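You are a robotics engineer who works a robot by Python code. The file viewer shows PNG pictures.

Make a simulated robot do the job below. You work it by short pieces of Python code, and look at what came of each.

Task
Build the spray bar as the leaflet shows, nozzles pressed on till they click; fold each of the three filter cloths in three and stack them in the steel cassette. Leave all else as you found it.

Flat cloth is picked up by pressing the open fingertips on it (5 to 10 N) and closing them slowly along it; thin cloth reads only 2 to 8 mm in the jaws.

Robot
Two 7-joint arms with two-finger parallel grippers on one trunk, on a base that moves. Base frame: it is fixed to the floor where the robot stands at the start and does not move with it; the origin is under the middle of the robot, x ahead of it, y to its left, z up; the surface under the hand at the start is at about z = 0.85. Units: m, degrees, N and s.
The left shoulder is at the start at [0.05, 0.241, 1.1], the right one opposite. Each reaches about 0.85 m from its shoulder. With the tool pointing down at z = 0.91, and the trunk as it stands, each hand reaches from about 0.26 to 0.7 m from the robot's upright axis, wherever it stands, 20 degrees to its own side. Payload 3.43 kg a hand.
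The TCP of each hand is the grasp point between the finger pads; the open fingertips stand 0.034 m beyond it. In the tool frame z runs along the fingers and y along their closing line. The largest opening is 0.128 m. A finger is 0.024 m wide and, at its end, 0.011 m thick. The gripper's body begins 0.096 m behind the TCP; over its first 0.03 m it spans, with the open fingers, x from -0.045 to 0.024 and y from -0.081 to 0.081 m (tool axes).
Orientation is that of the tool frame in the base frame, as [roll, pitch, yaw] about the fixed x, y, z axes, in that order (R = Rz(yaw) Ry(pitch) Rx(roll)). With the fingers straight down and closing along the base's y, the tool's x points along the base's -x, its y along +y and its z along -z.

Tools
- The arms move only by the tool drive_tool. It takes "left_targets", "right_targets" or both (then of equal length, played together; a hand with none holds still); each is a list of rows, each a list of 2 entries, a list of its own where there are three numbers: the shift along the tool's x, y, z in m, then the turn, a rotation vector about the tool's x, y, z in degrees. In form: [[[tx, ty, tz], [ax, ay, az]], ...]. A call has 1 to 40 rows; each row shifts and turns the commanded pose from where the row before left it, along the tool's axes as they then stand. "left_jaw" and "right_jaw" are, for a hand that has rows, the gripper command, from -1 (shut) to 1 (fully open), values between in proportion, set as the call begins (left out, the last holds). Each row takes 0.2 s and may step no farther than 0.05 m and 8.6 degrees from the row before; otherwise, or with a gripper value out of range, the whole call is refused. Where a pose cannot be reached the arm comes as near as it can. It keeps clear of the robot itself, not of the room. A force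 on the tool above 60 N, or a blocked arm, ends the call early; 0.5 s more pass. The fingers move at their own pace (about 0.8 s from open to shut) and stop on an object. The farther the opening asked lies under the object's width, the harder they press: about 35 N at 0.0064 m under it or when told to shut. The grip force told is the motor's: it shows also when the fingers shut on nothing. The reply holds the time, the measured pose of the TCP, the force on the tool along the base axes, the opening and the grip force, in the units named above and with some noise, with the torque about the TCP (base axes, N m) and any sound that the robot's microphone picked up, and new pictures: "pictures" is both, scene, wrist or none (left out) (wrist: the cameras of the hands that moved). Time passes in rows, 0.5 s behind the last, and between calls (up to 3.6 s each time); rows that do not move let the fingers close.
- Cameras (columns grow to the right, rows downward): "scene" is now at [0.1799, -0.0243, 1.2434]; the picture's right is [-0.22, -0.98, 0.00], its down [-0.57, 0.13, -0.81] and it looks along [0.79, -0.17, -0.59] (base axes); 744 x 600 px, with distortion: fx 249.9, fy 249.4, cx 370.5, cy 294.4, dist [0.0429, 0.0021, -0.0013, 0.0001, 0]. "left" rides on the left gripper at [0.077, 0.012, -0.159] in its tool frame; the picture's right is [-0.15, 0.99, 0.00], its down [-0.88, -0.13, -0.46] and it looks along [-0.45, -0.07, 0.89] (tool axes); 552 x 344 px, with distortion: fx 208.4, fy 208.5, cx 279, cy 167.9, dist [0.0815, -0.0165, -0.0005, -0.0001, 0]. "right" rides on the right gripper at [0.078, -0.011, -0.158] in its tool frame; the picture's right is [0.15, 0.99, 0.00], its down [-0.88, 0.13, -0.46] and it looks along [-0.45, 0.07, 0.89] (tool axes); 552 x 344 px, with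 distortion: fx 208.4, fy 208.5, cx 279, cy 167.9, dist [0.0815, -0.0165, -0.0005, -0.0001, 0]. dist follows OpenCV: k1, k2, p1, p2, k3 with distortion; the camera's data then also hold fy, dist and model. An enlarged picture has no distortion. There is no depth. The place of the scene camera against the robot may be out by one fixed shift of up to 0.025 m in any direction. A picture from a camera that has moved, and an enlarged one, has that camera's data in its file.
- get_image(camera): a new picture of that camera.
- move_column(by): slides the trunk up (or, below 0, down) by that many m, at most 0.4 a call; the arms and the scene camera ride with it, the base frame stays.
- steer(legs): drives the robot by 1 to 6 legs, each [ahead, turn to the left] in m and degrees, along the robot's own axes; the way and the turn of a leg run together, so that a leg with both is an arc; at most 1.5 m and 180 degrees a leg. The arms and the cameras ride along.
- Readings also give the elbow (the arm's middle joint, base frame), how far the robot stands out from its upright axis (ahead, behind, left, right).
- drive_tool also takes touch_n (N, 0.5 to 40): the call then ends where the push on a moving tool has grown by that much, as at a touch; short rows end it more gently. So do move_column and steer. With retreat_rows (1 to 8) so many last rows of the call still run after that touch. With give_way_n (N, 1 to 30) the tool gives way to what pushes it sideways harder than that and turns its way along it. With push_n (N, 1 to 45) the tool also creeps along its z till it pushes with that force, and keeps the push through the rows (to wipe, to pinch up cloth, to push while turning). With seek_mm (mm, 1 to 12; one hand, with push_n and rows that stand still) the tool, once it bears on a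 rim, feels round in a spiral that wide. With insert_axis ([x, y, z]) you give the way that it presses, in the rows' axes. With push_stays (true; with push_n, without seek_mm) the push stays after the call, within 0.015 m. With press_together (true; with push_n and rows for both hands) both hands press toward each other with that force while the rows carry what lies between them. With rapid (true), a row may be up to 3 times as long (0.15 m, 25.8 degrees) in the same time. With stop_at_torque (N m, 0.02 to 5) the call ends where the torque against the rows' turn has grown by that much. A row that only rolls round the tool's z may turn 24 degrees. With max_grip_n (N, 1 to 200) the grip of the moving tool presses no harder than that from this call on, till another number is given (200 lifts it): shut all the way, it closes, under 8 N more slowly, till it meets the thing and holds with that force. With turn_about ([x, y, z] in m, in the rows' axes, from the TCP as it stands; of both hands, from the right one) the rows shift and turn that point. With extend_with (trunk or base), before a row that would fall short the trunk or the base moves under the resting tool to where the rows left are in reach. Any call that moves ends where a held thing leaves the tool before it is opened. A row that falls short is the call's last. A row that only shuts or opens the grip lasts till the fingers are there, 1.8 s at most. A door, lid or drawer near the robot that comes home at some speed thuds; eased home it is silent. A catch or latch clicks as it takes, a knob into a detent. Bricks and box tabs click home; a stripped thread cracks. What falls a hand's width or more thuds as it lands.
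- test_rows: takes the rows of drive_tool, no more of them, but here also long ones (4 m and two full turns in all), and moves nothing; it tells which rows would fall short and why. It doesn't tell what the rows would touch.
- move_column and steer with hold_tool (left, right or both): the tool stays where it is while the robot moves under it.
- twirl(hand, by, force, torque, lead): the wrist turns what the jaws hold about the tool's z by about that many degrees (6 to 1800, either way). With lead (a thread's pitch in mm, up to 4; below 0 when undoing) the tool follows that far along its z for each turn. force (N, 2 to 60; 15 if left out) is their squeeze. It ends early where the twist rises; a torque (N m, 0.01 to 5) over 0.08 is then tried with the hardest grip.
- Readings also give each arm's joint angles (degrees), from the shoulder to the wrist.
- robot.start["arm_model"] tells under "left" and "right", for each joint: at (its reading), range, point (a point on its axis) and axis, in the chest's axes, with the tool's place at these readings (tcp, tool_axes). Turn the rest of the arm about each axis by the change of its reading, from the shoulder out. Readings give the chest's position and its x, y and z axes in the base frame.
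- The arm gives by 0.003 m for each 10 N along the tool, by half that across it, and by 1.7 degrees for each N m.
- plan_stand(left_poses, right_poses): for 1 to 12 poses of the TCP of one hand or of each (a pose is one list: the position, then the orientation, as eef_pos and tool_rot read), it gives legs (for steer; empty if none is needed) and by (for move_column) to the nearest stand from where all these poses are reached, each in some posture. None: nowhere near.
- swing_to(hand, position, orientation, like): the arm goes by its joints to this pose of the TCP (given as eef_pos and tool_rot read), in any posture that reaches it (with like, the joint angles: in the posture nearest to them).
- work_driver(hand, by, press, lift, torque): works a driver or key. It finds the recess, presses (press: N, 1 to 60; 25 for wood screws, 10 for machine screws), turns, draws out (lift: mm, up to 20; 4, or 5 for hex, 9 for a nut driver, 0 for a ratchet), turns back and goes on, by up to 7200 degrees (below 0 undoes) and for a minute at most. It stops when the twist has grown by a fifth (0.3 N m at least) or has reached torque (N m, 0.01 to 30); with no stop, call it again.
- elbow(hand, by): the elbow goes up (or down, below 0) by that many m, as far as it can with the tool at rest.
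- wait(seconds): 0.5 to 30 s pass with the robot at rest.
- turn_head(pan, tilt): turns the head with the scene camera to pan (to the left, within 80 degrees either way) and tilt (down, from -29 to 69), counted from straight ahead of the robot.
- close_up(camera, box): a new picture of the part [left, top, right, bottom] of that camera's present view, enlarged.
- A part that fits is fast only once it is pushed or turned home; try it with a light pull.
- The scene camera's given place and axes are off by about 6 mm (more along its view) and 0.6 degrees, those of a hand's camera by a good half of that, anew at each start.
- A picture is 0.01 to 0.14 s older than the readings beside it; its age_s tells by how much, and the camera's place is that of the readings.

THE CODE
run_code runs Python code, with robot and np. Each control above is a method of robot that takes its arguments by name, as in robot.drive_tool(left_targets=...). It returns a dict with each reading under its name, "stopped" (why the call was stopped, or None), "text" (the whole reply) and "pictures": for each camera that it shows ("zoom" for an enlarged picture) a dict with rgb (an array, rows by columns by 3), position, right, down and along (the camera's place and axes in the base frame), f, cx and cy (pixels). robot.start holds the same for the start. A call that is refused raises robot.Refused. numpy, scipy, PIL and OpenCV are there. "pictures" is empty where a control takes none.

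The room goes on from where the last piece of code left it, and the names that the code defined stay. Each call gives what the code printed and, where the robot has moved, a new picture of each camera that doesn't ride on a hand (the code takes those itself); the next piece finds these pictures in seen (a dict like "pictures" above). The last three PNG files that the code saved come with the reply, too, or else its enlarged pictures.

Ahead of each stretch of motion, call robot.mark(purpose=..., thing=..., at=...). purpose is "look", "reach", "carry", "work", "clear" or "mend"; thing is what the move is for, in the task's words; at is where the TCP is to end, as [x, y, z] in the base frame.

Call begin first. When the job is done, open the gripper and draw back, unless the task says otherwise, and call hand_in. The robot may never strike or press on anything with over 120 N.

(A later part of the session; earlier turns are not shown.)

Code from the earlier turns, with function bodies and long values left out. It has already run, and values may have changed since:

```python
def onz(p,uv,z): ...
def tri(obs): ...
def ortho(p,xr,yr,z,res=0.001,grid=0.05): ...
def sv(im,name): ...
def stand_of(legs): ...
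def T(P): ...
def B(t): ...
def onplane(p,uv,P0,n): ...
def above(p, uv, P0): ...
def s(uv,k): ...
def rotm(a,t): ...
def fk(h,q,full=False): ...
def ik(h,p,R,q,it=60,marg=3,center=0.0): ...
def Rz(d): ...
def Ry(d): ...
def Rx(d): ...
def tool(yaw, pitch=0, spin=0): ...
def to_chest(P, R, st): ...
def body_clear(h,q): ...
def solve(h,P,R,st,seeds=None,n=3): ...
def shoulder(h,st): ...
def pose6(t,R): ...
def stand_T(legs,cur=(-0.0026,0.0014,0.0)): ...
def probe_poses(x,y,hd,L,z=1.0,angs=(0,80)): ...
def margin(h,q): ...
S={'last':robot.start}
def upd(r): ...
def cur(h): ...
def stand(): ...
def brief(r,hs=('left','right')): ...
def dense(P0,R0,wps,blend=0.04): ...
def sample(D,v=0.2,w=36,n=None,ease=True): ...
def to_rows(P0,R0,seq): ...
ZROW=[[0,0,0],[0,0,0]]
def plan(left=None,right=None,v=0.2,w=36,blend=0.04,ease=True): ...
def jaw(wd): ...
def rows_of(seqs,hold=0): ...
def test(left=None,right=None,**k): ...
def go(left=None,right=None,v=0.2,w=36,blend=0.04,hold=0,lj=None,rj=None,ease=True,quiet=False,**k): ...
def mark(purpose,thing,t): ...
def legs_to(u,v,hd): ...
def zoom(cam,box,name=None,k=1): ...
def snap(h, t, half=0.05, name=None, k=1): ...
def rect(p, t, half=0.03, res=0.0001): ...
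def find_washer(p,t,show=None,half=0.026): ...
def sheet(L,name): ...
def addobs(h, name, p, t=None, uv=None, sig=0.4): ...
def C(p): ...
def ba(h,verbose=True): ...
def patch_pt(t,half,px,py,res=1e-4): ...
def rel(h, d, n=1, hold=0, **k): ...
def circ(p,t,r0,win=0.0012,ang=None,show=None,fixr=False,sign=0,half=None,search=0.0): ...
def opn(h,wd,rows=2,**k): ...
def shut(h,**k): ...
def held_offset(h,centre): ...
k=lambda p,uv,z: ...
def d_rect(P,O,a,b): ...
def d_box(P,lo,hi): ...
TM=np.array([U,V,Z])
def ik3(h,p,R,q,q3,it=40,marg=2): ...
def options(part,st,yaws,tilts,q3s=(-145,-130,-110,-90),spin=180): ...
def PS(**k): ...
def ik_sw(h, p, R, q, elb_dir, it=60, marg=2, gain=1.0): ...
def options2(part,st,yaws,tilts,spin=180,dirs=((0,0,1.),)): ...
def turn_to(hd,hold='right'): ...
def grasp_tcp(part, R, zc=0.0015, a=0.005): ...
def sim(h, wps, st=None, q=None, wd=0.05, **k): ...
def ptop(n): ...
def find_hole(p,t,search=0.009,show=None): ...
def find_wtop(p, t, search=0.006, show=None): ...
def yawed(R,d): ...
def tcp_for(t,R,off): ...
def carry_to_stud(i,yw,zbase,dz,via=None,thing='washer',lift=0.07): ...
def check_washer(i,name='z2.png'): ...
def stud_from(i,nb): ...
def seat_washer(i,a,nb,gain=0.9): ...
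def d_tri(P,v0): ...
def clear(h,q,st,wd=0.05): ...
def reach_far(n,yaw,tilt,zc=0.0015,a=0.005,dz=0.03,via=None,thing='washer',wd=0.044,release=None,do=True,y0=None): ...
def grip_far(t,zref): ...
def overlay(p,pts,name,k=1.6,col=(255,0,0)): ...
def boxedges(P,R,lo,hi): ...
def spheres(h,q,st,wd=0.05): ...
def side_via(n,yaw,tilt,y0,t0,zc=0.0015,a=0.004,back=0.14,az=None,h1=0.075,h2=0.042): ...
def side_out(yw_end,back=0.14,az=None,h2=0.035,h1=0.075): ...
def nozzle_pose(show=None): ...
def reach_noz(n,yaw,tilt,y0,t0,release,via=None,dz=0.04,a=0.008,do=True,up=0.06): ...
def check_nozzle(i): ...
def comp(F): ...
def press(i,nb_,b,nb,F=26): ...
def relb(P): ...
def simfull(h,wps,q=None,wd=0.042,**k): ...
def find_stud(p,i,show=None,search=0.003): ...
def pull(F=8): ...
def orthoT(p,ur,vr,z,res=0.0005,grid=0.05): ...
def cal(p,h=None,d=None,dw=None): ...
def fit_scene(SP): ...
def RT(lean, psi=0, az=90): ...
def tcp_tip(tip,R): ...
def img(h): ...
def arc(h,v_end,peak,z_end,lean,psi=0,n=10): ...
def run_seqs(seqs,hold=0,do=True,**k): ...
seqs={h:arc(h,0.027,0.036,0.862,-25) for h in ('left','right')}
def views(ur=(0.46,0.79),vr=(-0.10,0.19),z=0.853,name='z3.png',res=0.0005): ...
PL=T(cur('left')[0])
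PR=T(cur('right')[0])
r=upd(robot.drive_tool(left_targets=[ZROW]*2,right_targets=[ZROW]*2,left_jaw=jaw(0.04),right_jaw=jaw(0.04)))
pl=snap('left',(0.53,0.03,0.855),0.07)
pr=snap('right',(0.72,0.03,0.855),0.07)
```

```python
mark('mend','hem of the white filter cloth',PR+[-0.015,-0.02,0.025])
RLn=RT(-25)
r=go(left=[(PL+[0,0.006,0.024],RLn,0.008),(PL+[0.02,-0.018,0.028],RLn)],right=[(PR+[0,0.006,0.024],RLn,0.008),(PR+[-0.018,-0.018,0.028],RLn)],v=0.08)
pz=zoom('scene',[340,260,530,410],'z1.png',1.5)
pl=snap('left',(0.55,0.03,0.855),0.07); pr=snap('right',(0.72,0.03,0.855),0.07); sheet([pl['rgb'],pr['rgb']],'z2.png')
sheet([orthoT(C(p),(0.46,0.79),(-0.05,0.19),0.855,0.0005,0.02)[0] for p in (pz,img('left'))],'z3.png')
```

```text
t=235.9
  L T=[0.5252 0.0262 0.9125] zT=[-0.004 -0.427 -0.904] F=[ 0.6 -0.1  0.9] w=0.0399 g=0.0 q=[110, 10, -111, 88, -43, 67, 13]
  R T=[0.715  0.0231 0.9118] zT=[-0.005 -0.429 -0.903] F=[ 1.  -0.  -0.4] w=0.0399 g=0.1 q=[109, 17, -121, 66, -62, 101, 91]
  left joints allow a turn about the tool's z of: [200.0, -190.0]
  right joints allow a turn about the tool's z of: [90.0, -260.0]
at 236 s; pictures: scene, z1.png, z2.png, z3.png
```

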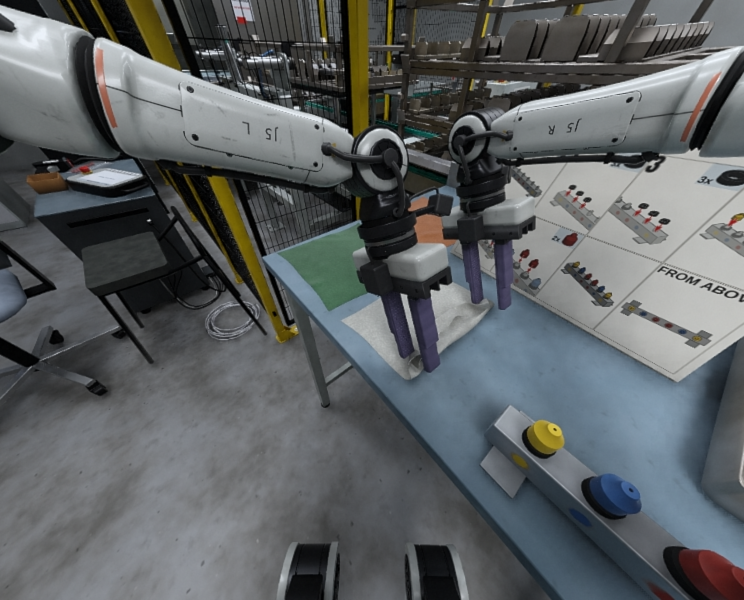

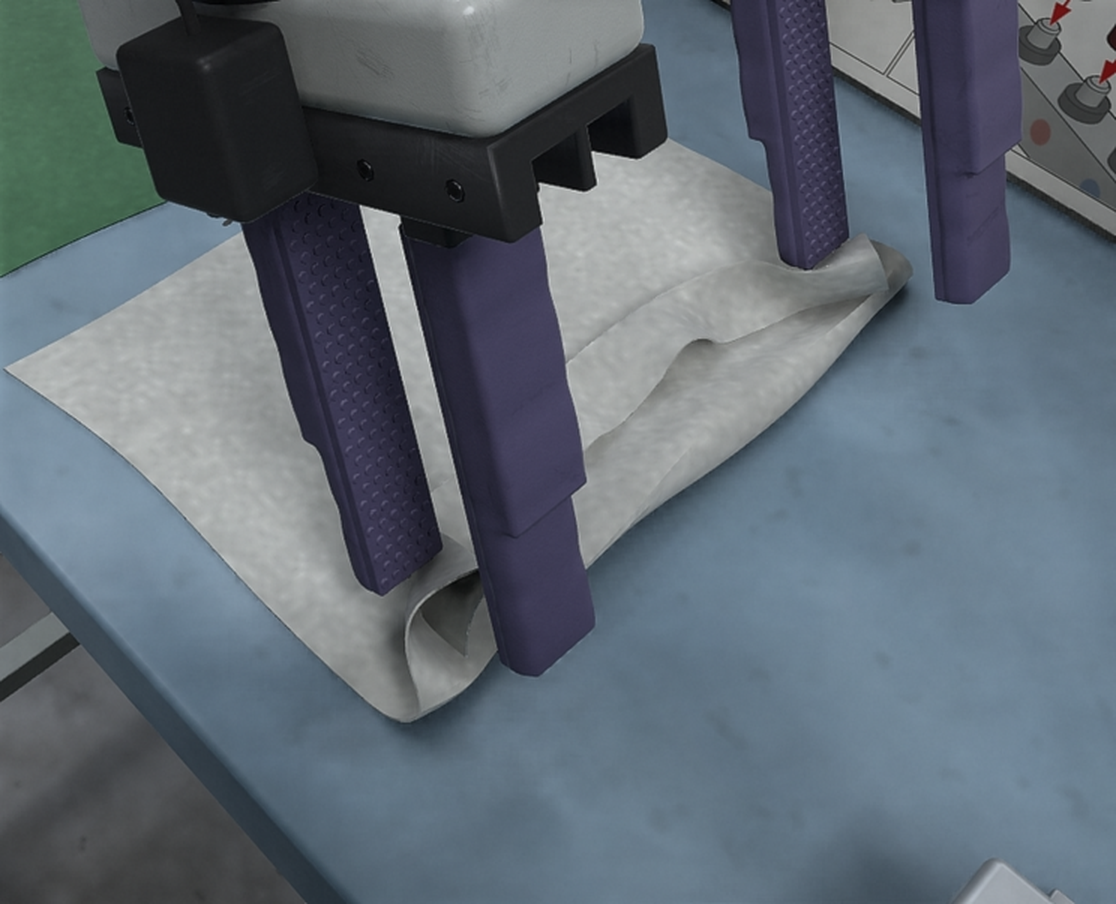

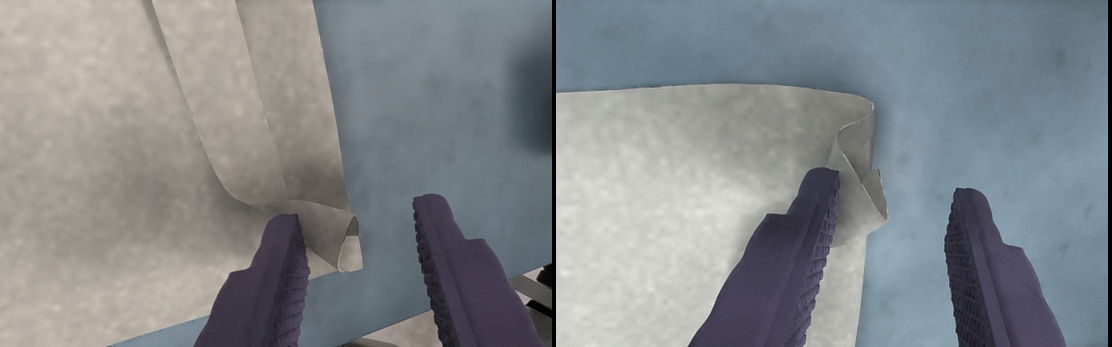

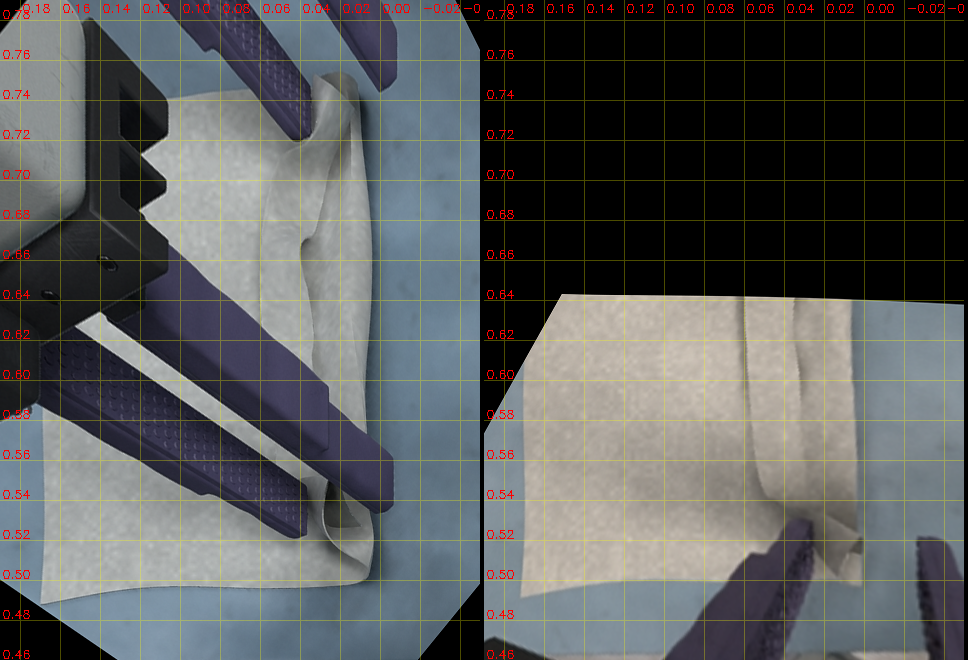

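```python
def tcp_finger(h,pt,R,side,wd):
    # TCP such that the inner tip edge of the finger on bench side 'side' (+1: +v) is at pt
    y=TM@R[:,1]; y=y*np.sign(y[1])*side
    return np.array(pt)-y*wd/2-0.034*(TM@R[:,2])
Rs=RT(8)
def sweep(u0,u1):
    return [(tcp_finger(None,(u1,-0.010,0.866),Rs,-1,0.04),Rs,0.004),(tcp_finger(None,(u1,0.022,0.8615),Rs,-1,0.04),Rs,0.005),(tcp_finger(None,(u1,0.045,0.8565),Rs,-1,0.04),Rs,0.005),(tcp_finger(None,(u1,0.062,0.8562),Rs,-1,0.04),Rs)]
Lw=sweep(0.525,0.513); Rw=sweep(0.715,0.727)
rr=test(left=Lw,right=Rw,v=0.05)
r=go(left=Lw,right=Rw,v=0.05)
pz=zoom('scene',[340,260,530,410],'z1.png',1.5)
pl=snap('left',(0.53,0.05,0.855),0.07); pr=snap('right',(0.72,0.05,0.855),0.07); sheet([pl['rgb'],pr['rgb']],'z2.png')
sheet([orthoT(C(p),(0.46,0.79),(-0.05,0.19),0.855,0.0005,0.02)[0] for p in (img('left'),img('right'))],'z3.png')
```

```text
every row is in reach
t=239.2
  L T=[0.5134 0.0766 0.8927] zT=[ 0.     0.141 -0.99 ] F=[ 0.4 -1.2  1. ] w=0.0399 g=0.1 q=[127, -2, -124, 98, -59, 61, 31]
  R T=[0.7275 0.0774 0.8929] zT=[-0.001  0.143 -0.99 ] F=[ 0.1  0.2 -0.5] w=0.0399 g=0.1 q=[111, 34, -116, 87, -73, 69, 96]
  left joints allow a turn about the tool's z of: [210.0, -100.0]
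  right joints allow a turn about the tool's z of: [80.0, -270.0]
at 239 s; pictures: scene, z1.png, z2.png, z3.png
```

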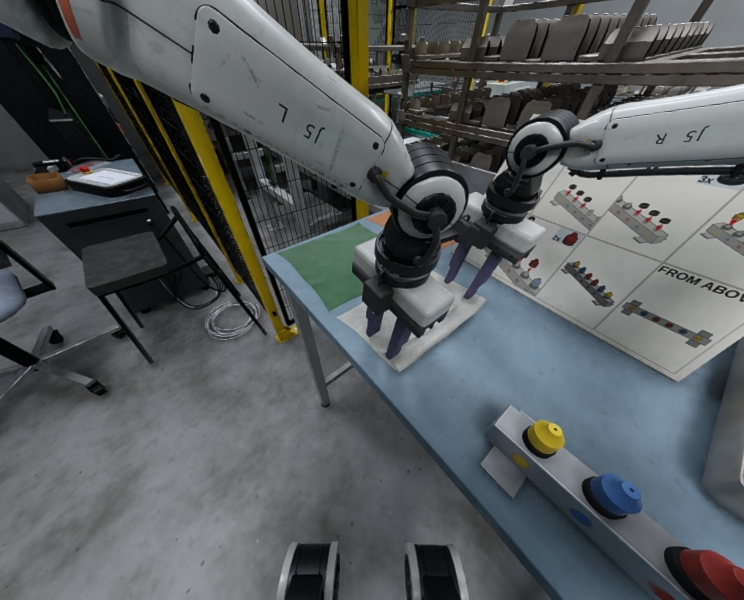

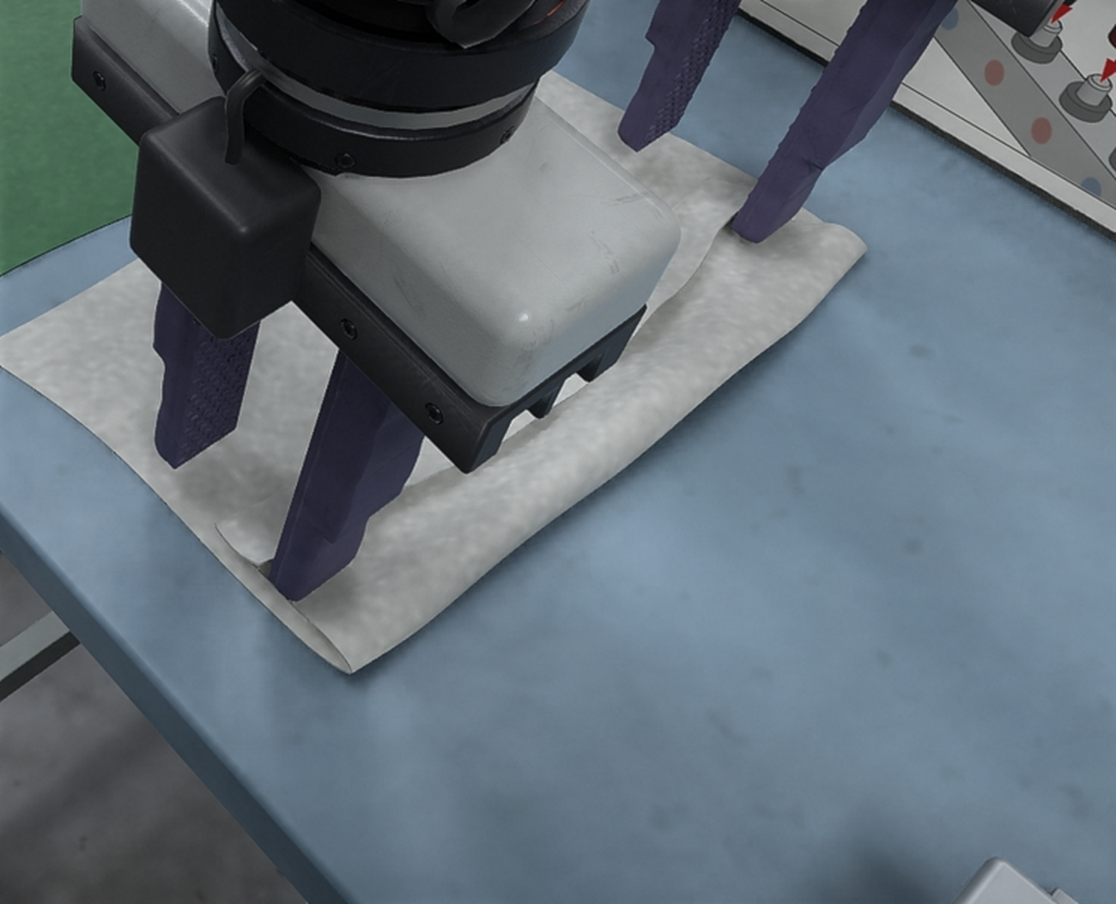

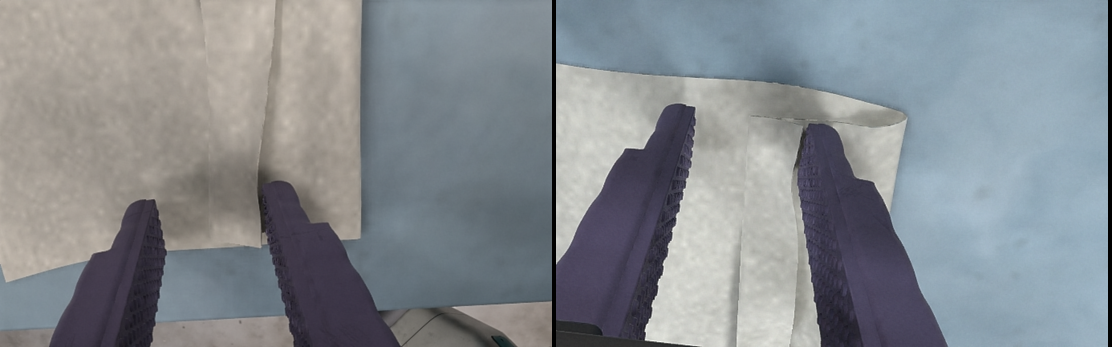

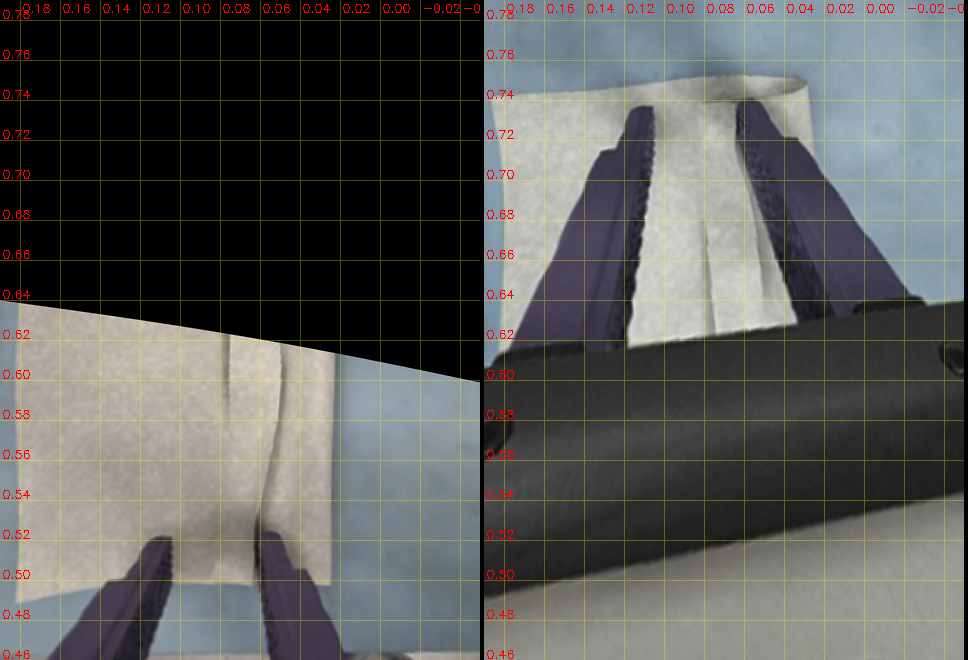

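```python
ps=views((0.46,0.79),(-0.05,0.24),0.853,'z3.png')
sheet([ps[0]['rgb'],ps[1]['rgb']],'z2.png')
p=zoom('scene',[340,260,530,410],'z1.png')
brief(S['last'])
```

```text
t=239.2
  L T=[0.5134 0.0766 0.8927] zT=[ 0.     0.141 -0.99 ] F=[ 0.4 -1.2  1. ] w=0.0399 g=0.1 q=[127, -2, -124, 98, -59, 61, 31]
  R T=[0.7275 0.0774 0.8929] zT=[-0.001  0.143 -0.99 ] F=[ 0.1  0.2 -0.5] w=0.0399 g=0.1 q=[111, 34, -116, 87, -73, 69, 96]
  left joints allow a turn about the tool's z of: [210.0, -100.0]
  right joints allow a turn about the tool's z of: [80.0, -270.0]
at 239 s; pictures: z3.png, z2.png, z1.png
```

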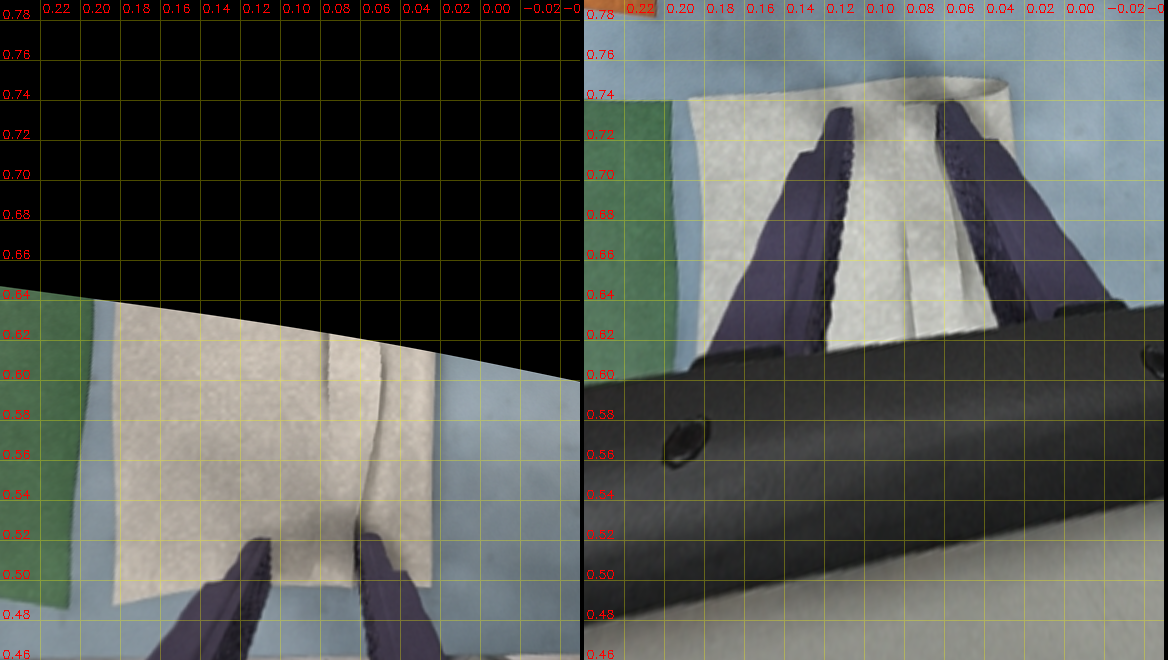

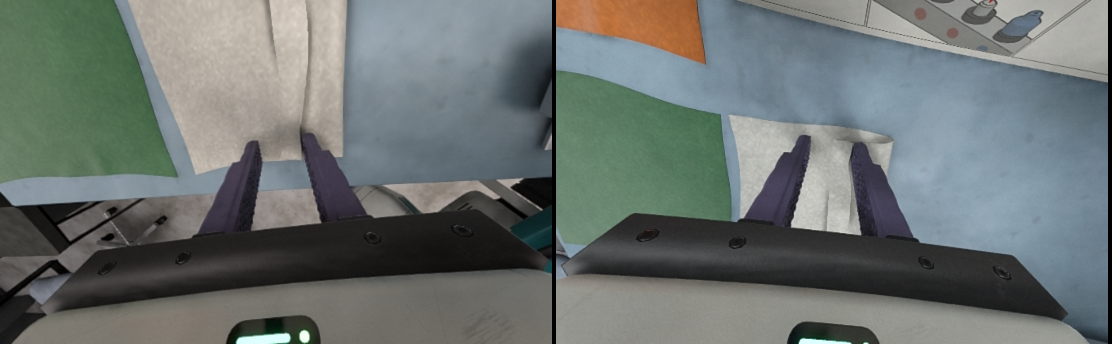

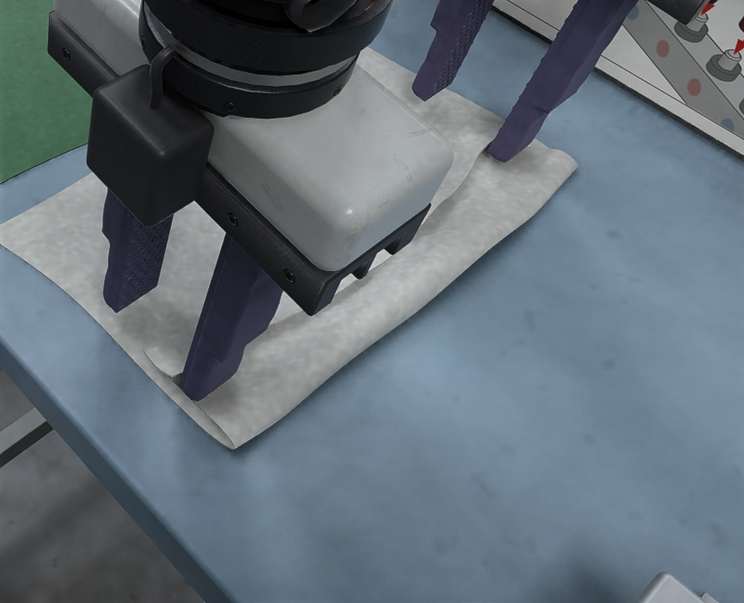

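```python
R8=RT(8)
pl=T(cur('left')[0]); pr=T(cur('right')[0])
mark('work','white filter cloth',pl+[0,0.025,0])
r=go(left=[(pl+[0,0.025,0.0],R8)],right=[(pr+[0,0.025,0.0],R8)],v=0.05)
ps=views((0.46,0.79),(-0.05,0.24),0.853,'z3.png')
p=zoom('scene',[340,260,530,410],'z1.png')
```

```text
t=240.4
  L T=[0.5126 0.1015 0.8927] zT=[ 0.     0.141 -0.99 ] F=[ 0.  -1.3 -0.5] w=0.0399 g=0.0 q=[126, 0, -125, 96, -60, 62, 27]
  R T=[0.7274 0.1023 0.8928] zT=[-0.007  0.136 -0.991] F=[ 0.7  0.2 -0.6] w=0.0399 g=0.0 q=[109, 30, -115, 80, -71, 70, 95]
  left joints allow a turn about the tool's z of: [200.0, -120.0]
  right joints allow a turn about the tool's z of: [90.0, -270.0]
at 240 s; pictures: scene, z3.png, z1.png
```

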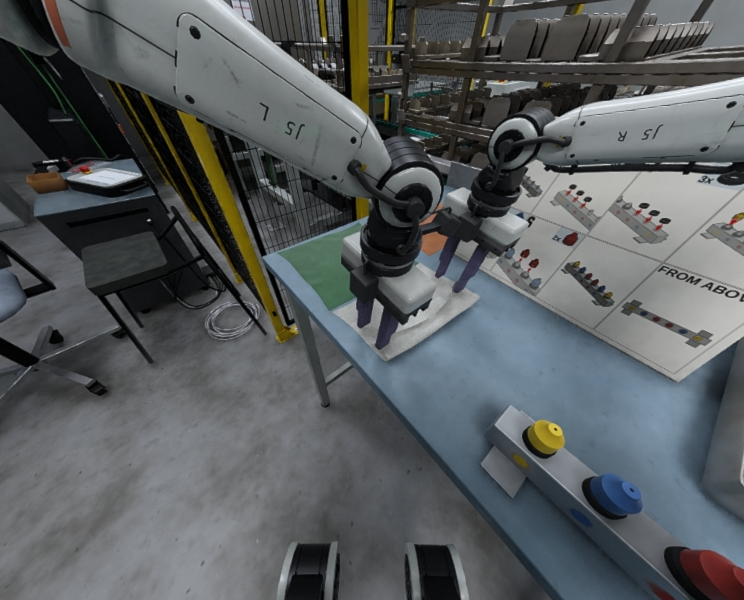

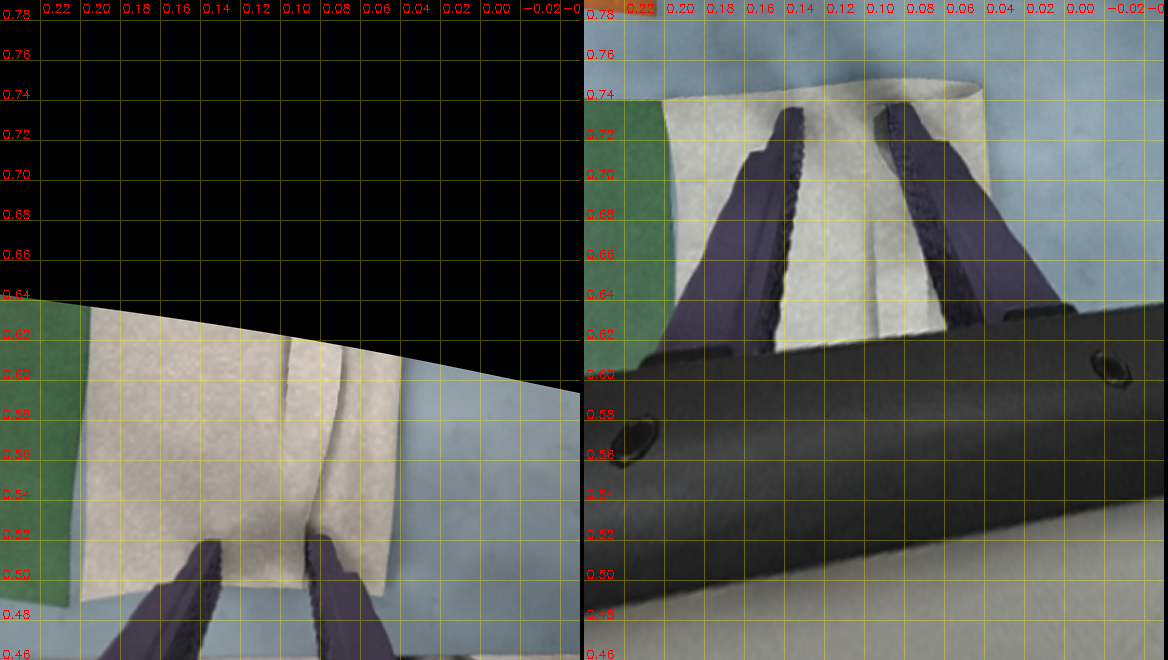

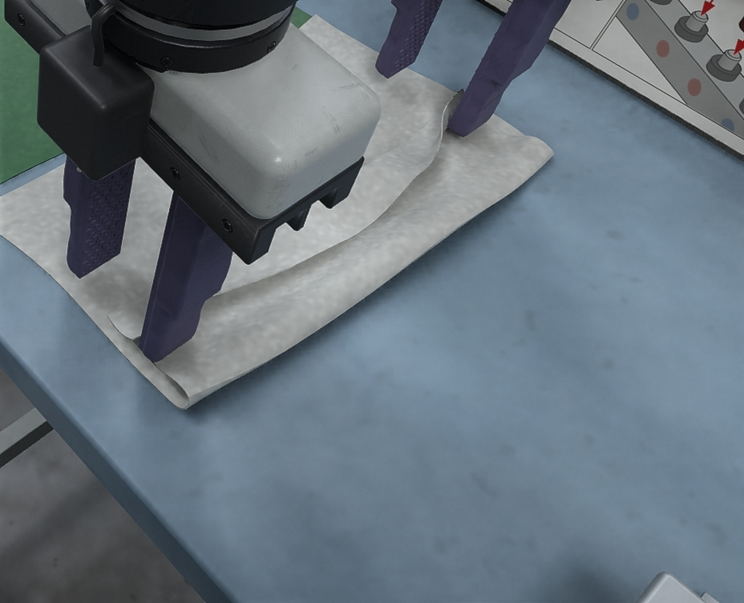

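```python
a=snap('left',(0.51,0.095,0.86),0.035)
b=snap('right',(0.73,0.095,0.86),0.035)
sheet([a['rgb'],b['rgb']],'z1.png')
c=snap('scene',(0.51,0.09,0.86),0.035)
d=snap('scene',(0.73,0.09,0.86),0.05)
sheet([c['rgb'],d['rgb']],'z2.png')
print(a['rgb'].shape,c['rgb'].shape)
```

```text
(347, 552, 3) (603, 744, 3)
at 240 s; pictures: z1.png, z2.png
```

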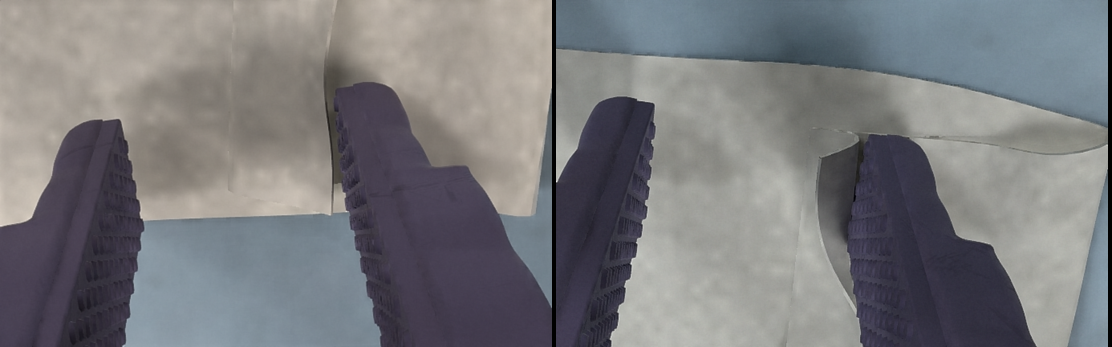

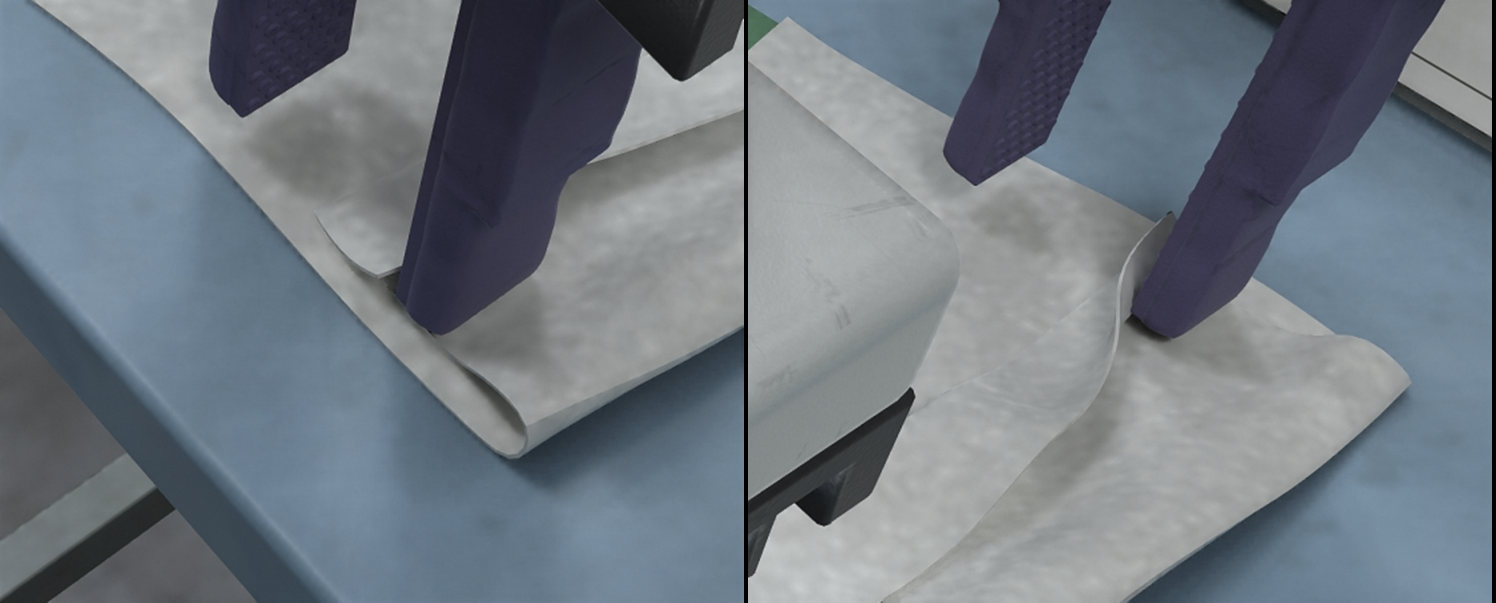

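```python
yb=TM@R8[:,1]; yb=yb*np.sign(yb[1]); print(yb)
pl=T(cur('left')[0]); pr=T(cur('right')[0])
mark('reach','white filter cloth',pl-yb*0.012)
def shiftrows(h,d,n):
    P,R=cur(h); return [[[float(x) for x in R.T@B(d)/n],[0,0,0]]]*n
r=upd(robot.drive_tool(left_targets=shiftrows('left',-yb*0.011,2),right_targets=shiftrows('right',-yb*0.011,2),left_jaw=jaw(0.014),right_jaw=jaw(0.014))); brief(r)
def look2(tl,tr,half=0.035):
    a=snap('left',tl,half); b=snap('right',tr,half)
    sheet([a['rgb'],b['rgb']],'z1.png')
    c=snap('scene',tl,half); d=snap('scene',tr,half*1.4)
    sheet([c['rgb'],d['rgb']],'z2.png'); return a,b,c,d
_=look2((0.51,0.095,0.86),(0.73,0.095,0.86))
```

```text
[0.     0.9903 0.1392]
t=241.8
  L T=[0.5131 0.0903 0.8915] zT=[ 0.002  0.143 -0.99 ] F=[ 0.2 -0.1 -0.8] w=0.0141 g=0.1 q=[126, -1, -124, 97, -60, 62, 29]
  R T=[0.727  0.0912 0.8911] zT=[-0.005  0.137 -0.99 ] F=[0.5 0.8 0.1] w=0.0141 g=0.0 q=[109, 32, -116, 83, -72, 70, 96]
  left joints allow a turn about the tool's z of: [200.0, -110.0]
  right joints allow a turn about the tool's z of: [90.0, -270.0]
at 242 s; pictures: scene, z1.png, z2.png
```

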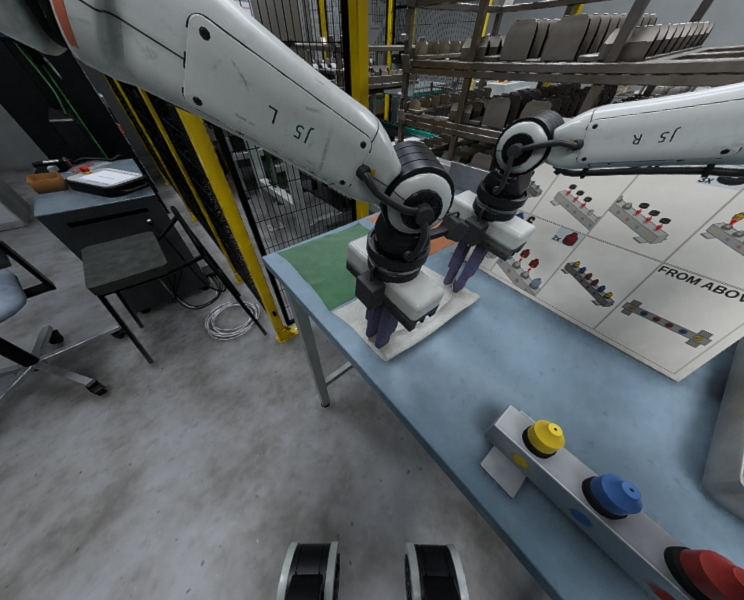

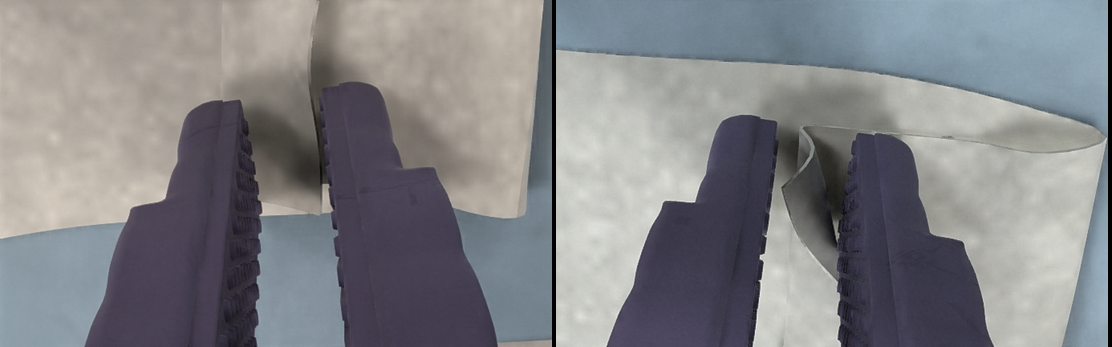

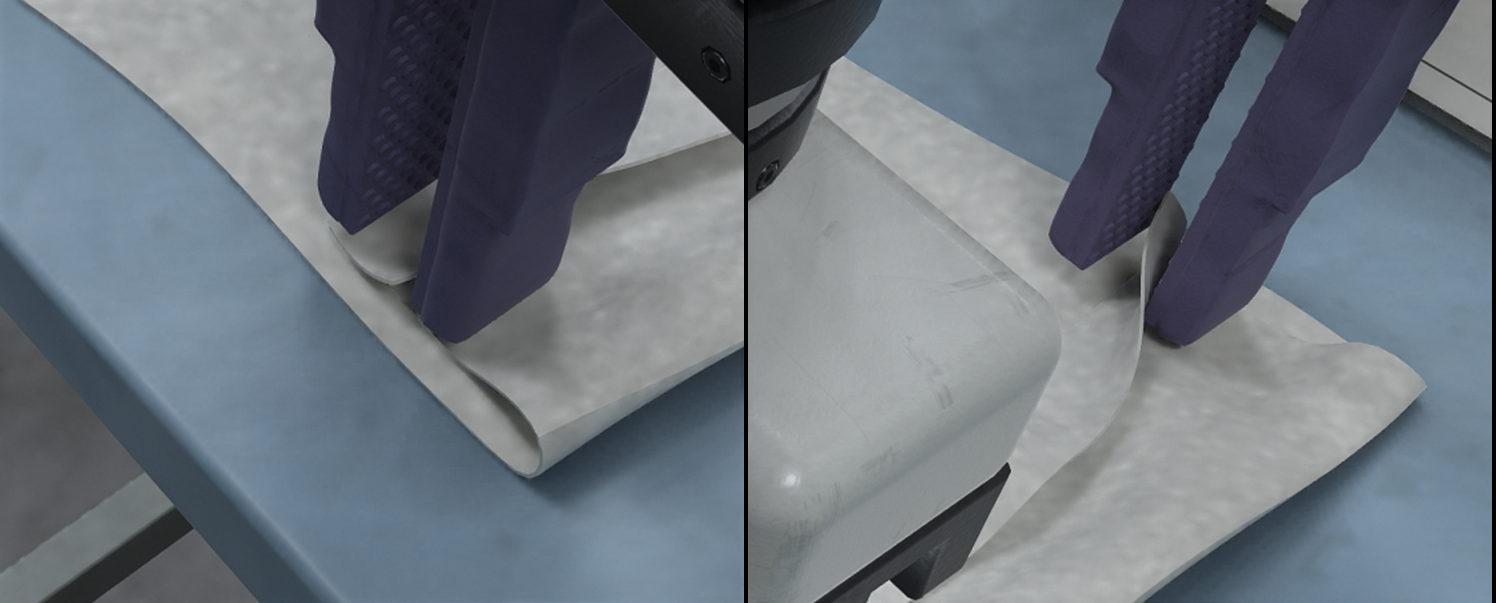

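```python
r=upd(robot.drive_tool(left_targets=shiftrows('left',np.array([0,-0.002,-0.0024]),1),right_targets=shiftrows('right',np.array([0,0.0,-0.001]),1)))
r=upd(robot.drive_tool(left_targets=[ZROW]*3,right_targets=[ZROW]*3,left_jaw=-1,right_jaw=-1,max_grip_n=12)); brief(r)
_=look2((0.51,0.095,0.86),(0.73,0.095,0.86))
```

```text
t=244.1
  L T=[0.5139 0.0891 0.8906] zT=[ 0.     0.139 -0.99 ] F=[ 0.5 -0.6  3.6] w=0.0027 g=11.3 q=[126, -1, -125, 97, -59, 61, 28]
  R T=[0.727  0.0911 0.8912] zT=[-0.005  0.139 -0.99 ] F=[0.6 0.9 2.5] w=0.0018 g=19.3 q=[109, 32, -116, 83, -72, 70, 96]
  left joints allow a turn about the tool's z of: [210.0, -110.0]
  right joints allow a turn about the tool's z of: [90.0, -270.0]
at 244 s; pictures: scene, z1.png, z2.png
```

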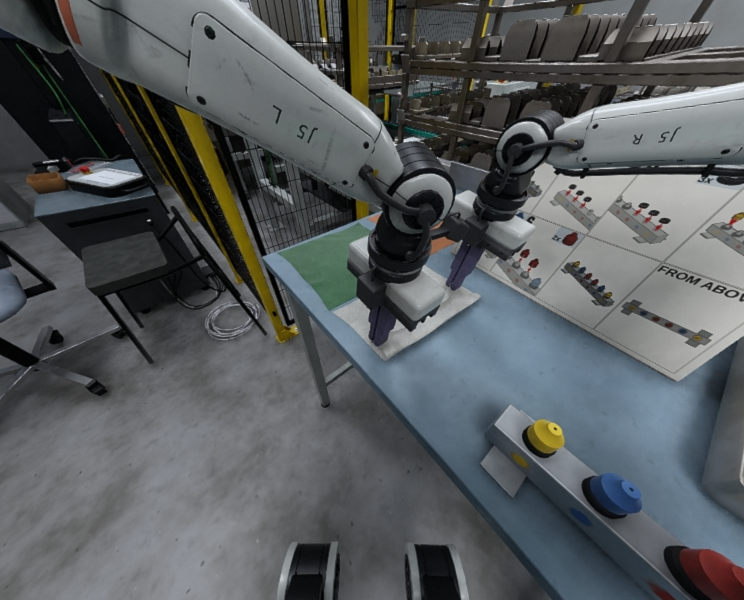

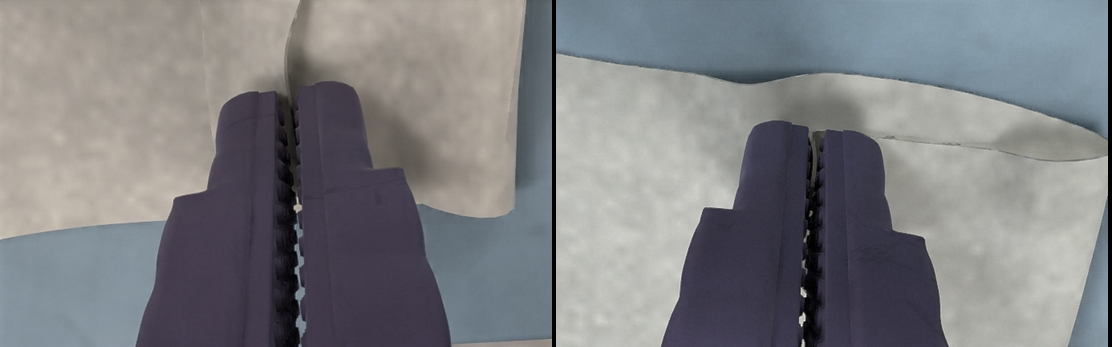

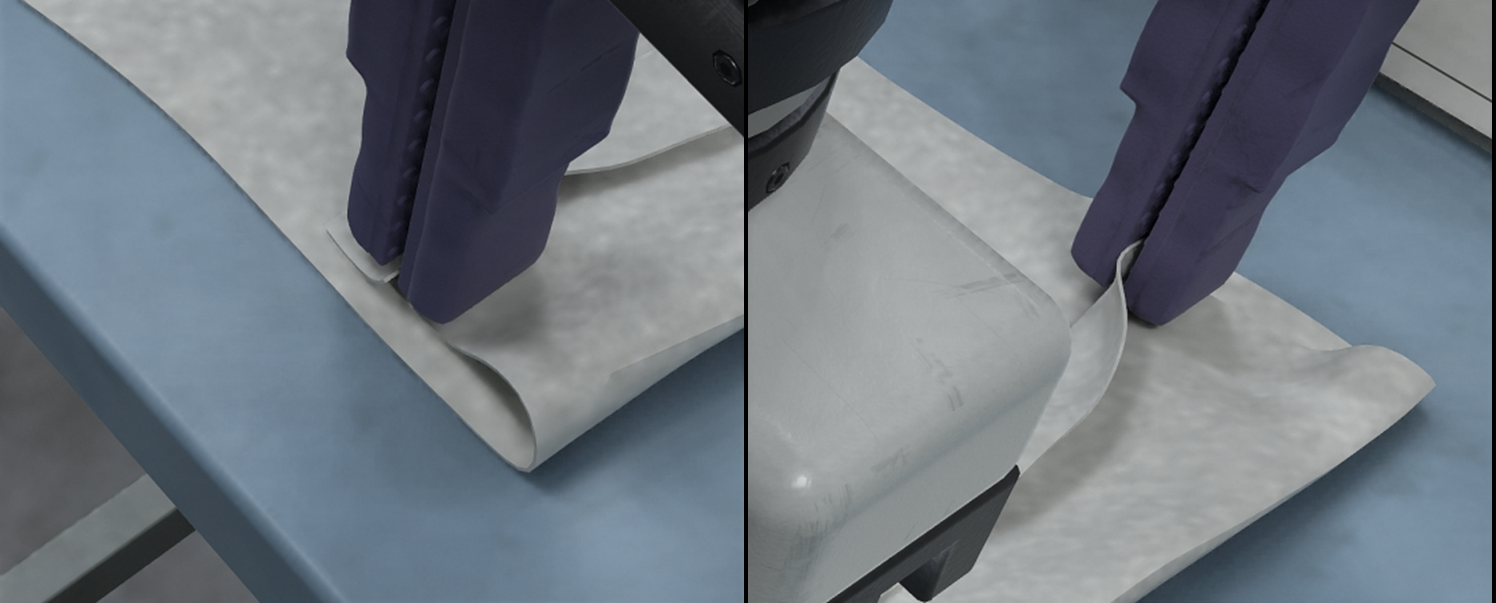

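```python
def tip(h): P,R=cur(h); return T(P+0.034*R[:,2])
tl,tr=tip('left'),tip('right'); print(tl,tr)
gl=np.array([tl[0],0.088,0.905]); gr=np.array([tr[0]+0.002,0.088,0.905])
mark('work','white filter cloth',tcp_tip(gl,R8))
r=go(left=[(tcp_tip(gl,R8),R8)],right=[(tcp_tip(gr,R8),R8)],v=0.07)
ps=views((0.46,0.79),(-0.05,0.24),0.853,'z3.png')
p=zoom('scene',[320,250,510,400],'z1.png')
sheet([snap('left',(0.54,0.09,0.89),0.05)['rgb'],snap('right',(0.73,0.09,0.89),0.05)['rgb']],'z2.png')
```

```text
[0.5139 0.0938 0.8569] [0.7268 0.0959 0.8575]
t=245.5
  L T=[0.5136 0.0833 0.9373] zT=[ 0.002  0.139 -0.99 ] F=[-1.1  0.  -0.4] w=0.0018 g=10.6 q=[130, 0, -121, 96, -55, 66, 27]
  R T=[0.7289 0.0838 0.9377] zT=[ 0.002  0.132 -0.991] F=[0.5 1.2 0. ] w=0.0018 g=18.5 q=[115, 32, -115, 83, -69, 74, 95]
  left joints allow a turn about the tool's z of: [210.0, -130.0]
  right joints allow a turn about the tool's z of: [90.0, -270.0]
at 246 s; pictures: scene, z3.png, z1.png, z2.png
```

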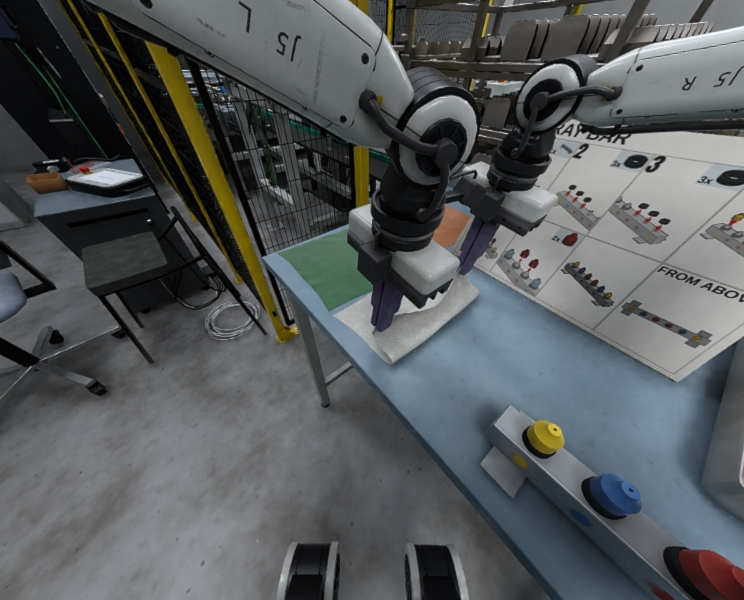

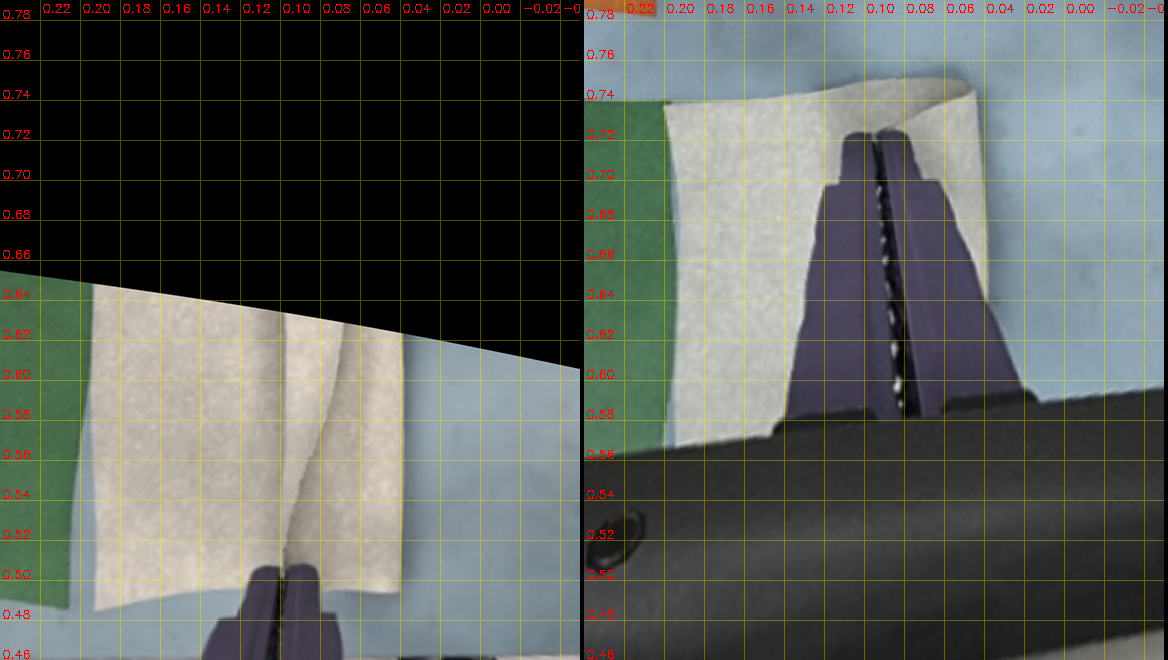

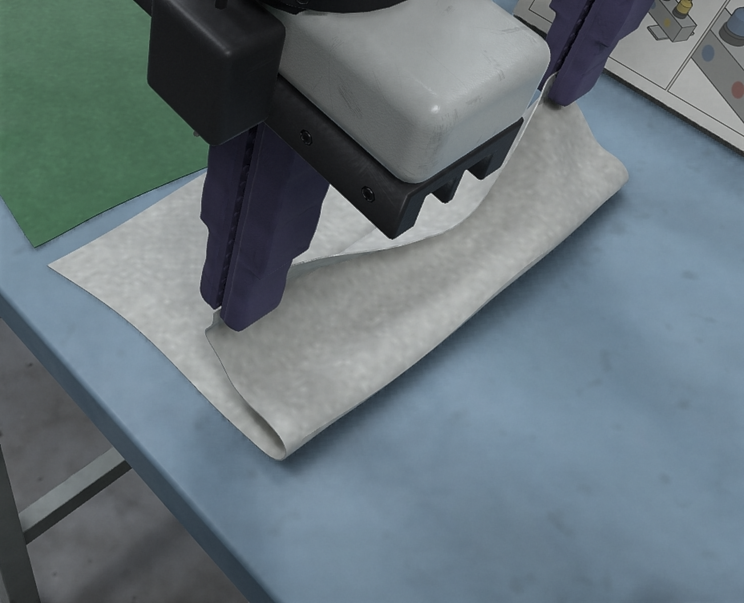

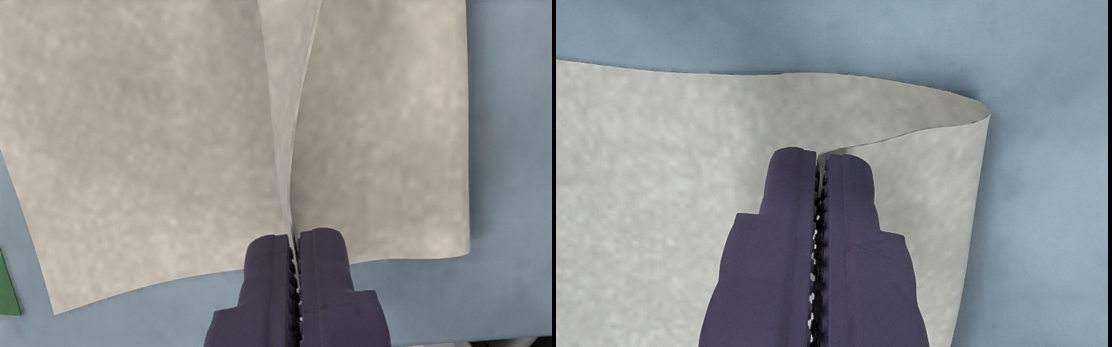

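```python
pr=T(cur('right')[0])
r=go(right=[(pr+[0.007,0,0],R8)],v=0.03)
ps=views((0.46,0.79),(-0.05,0.24),0.853,'z3.png')
p=zoom('scene',[320,250,510,400],'z1.png')
sheet([ps[0]['rgb'],ps[1]['rgb']],'z2.png')
```

```text
t=246.5
  R T=[0.736  0.0836 0.938 ] zT=[ 0.001  0.146 -0.989] F=[-0.1  0.7  0.6] w=0.0018 g=18.8 q=[114, 33, -115, 83, -69, 74, 94]
  right joints allow a turn about the tool's z of: [90.0, -260.0]
at 247 s; pictures: scene, z3.png, z1.png, z2.png
```

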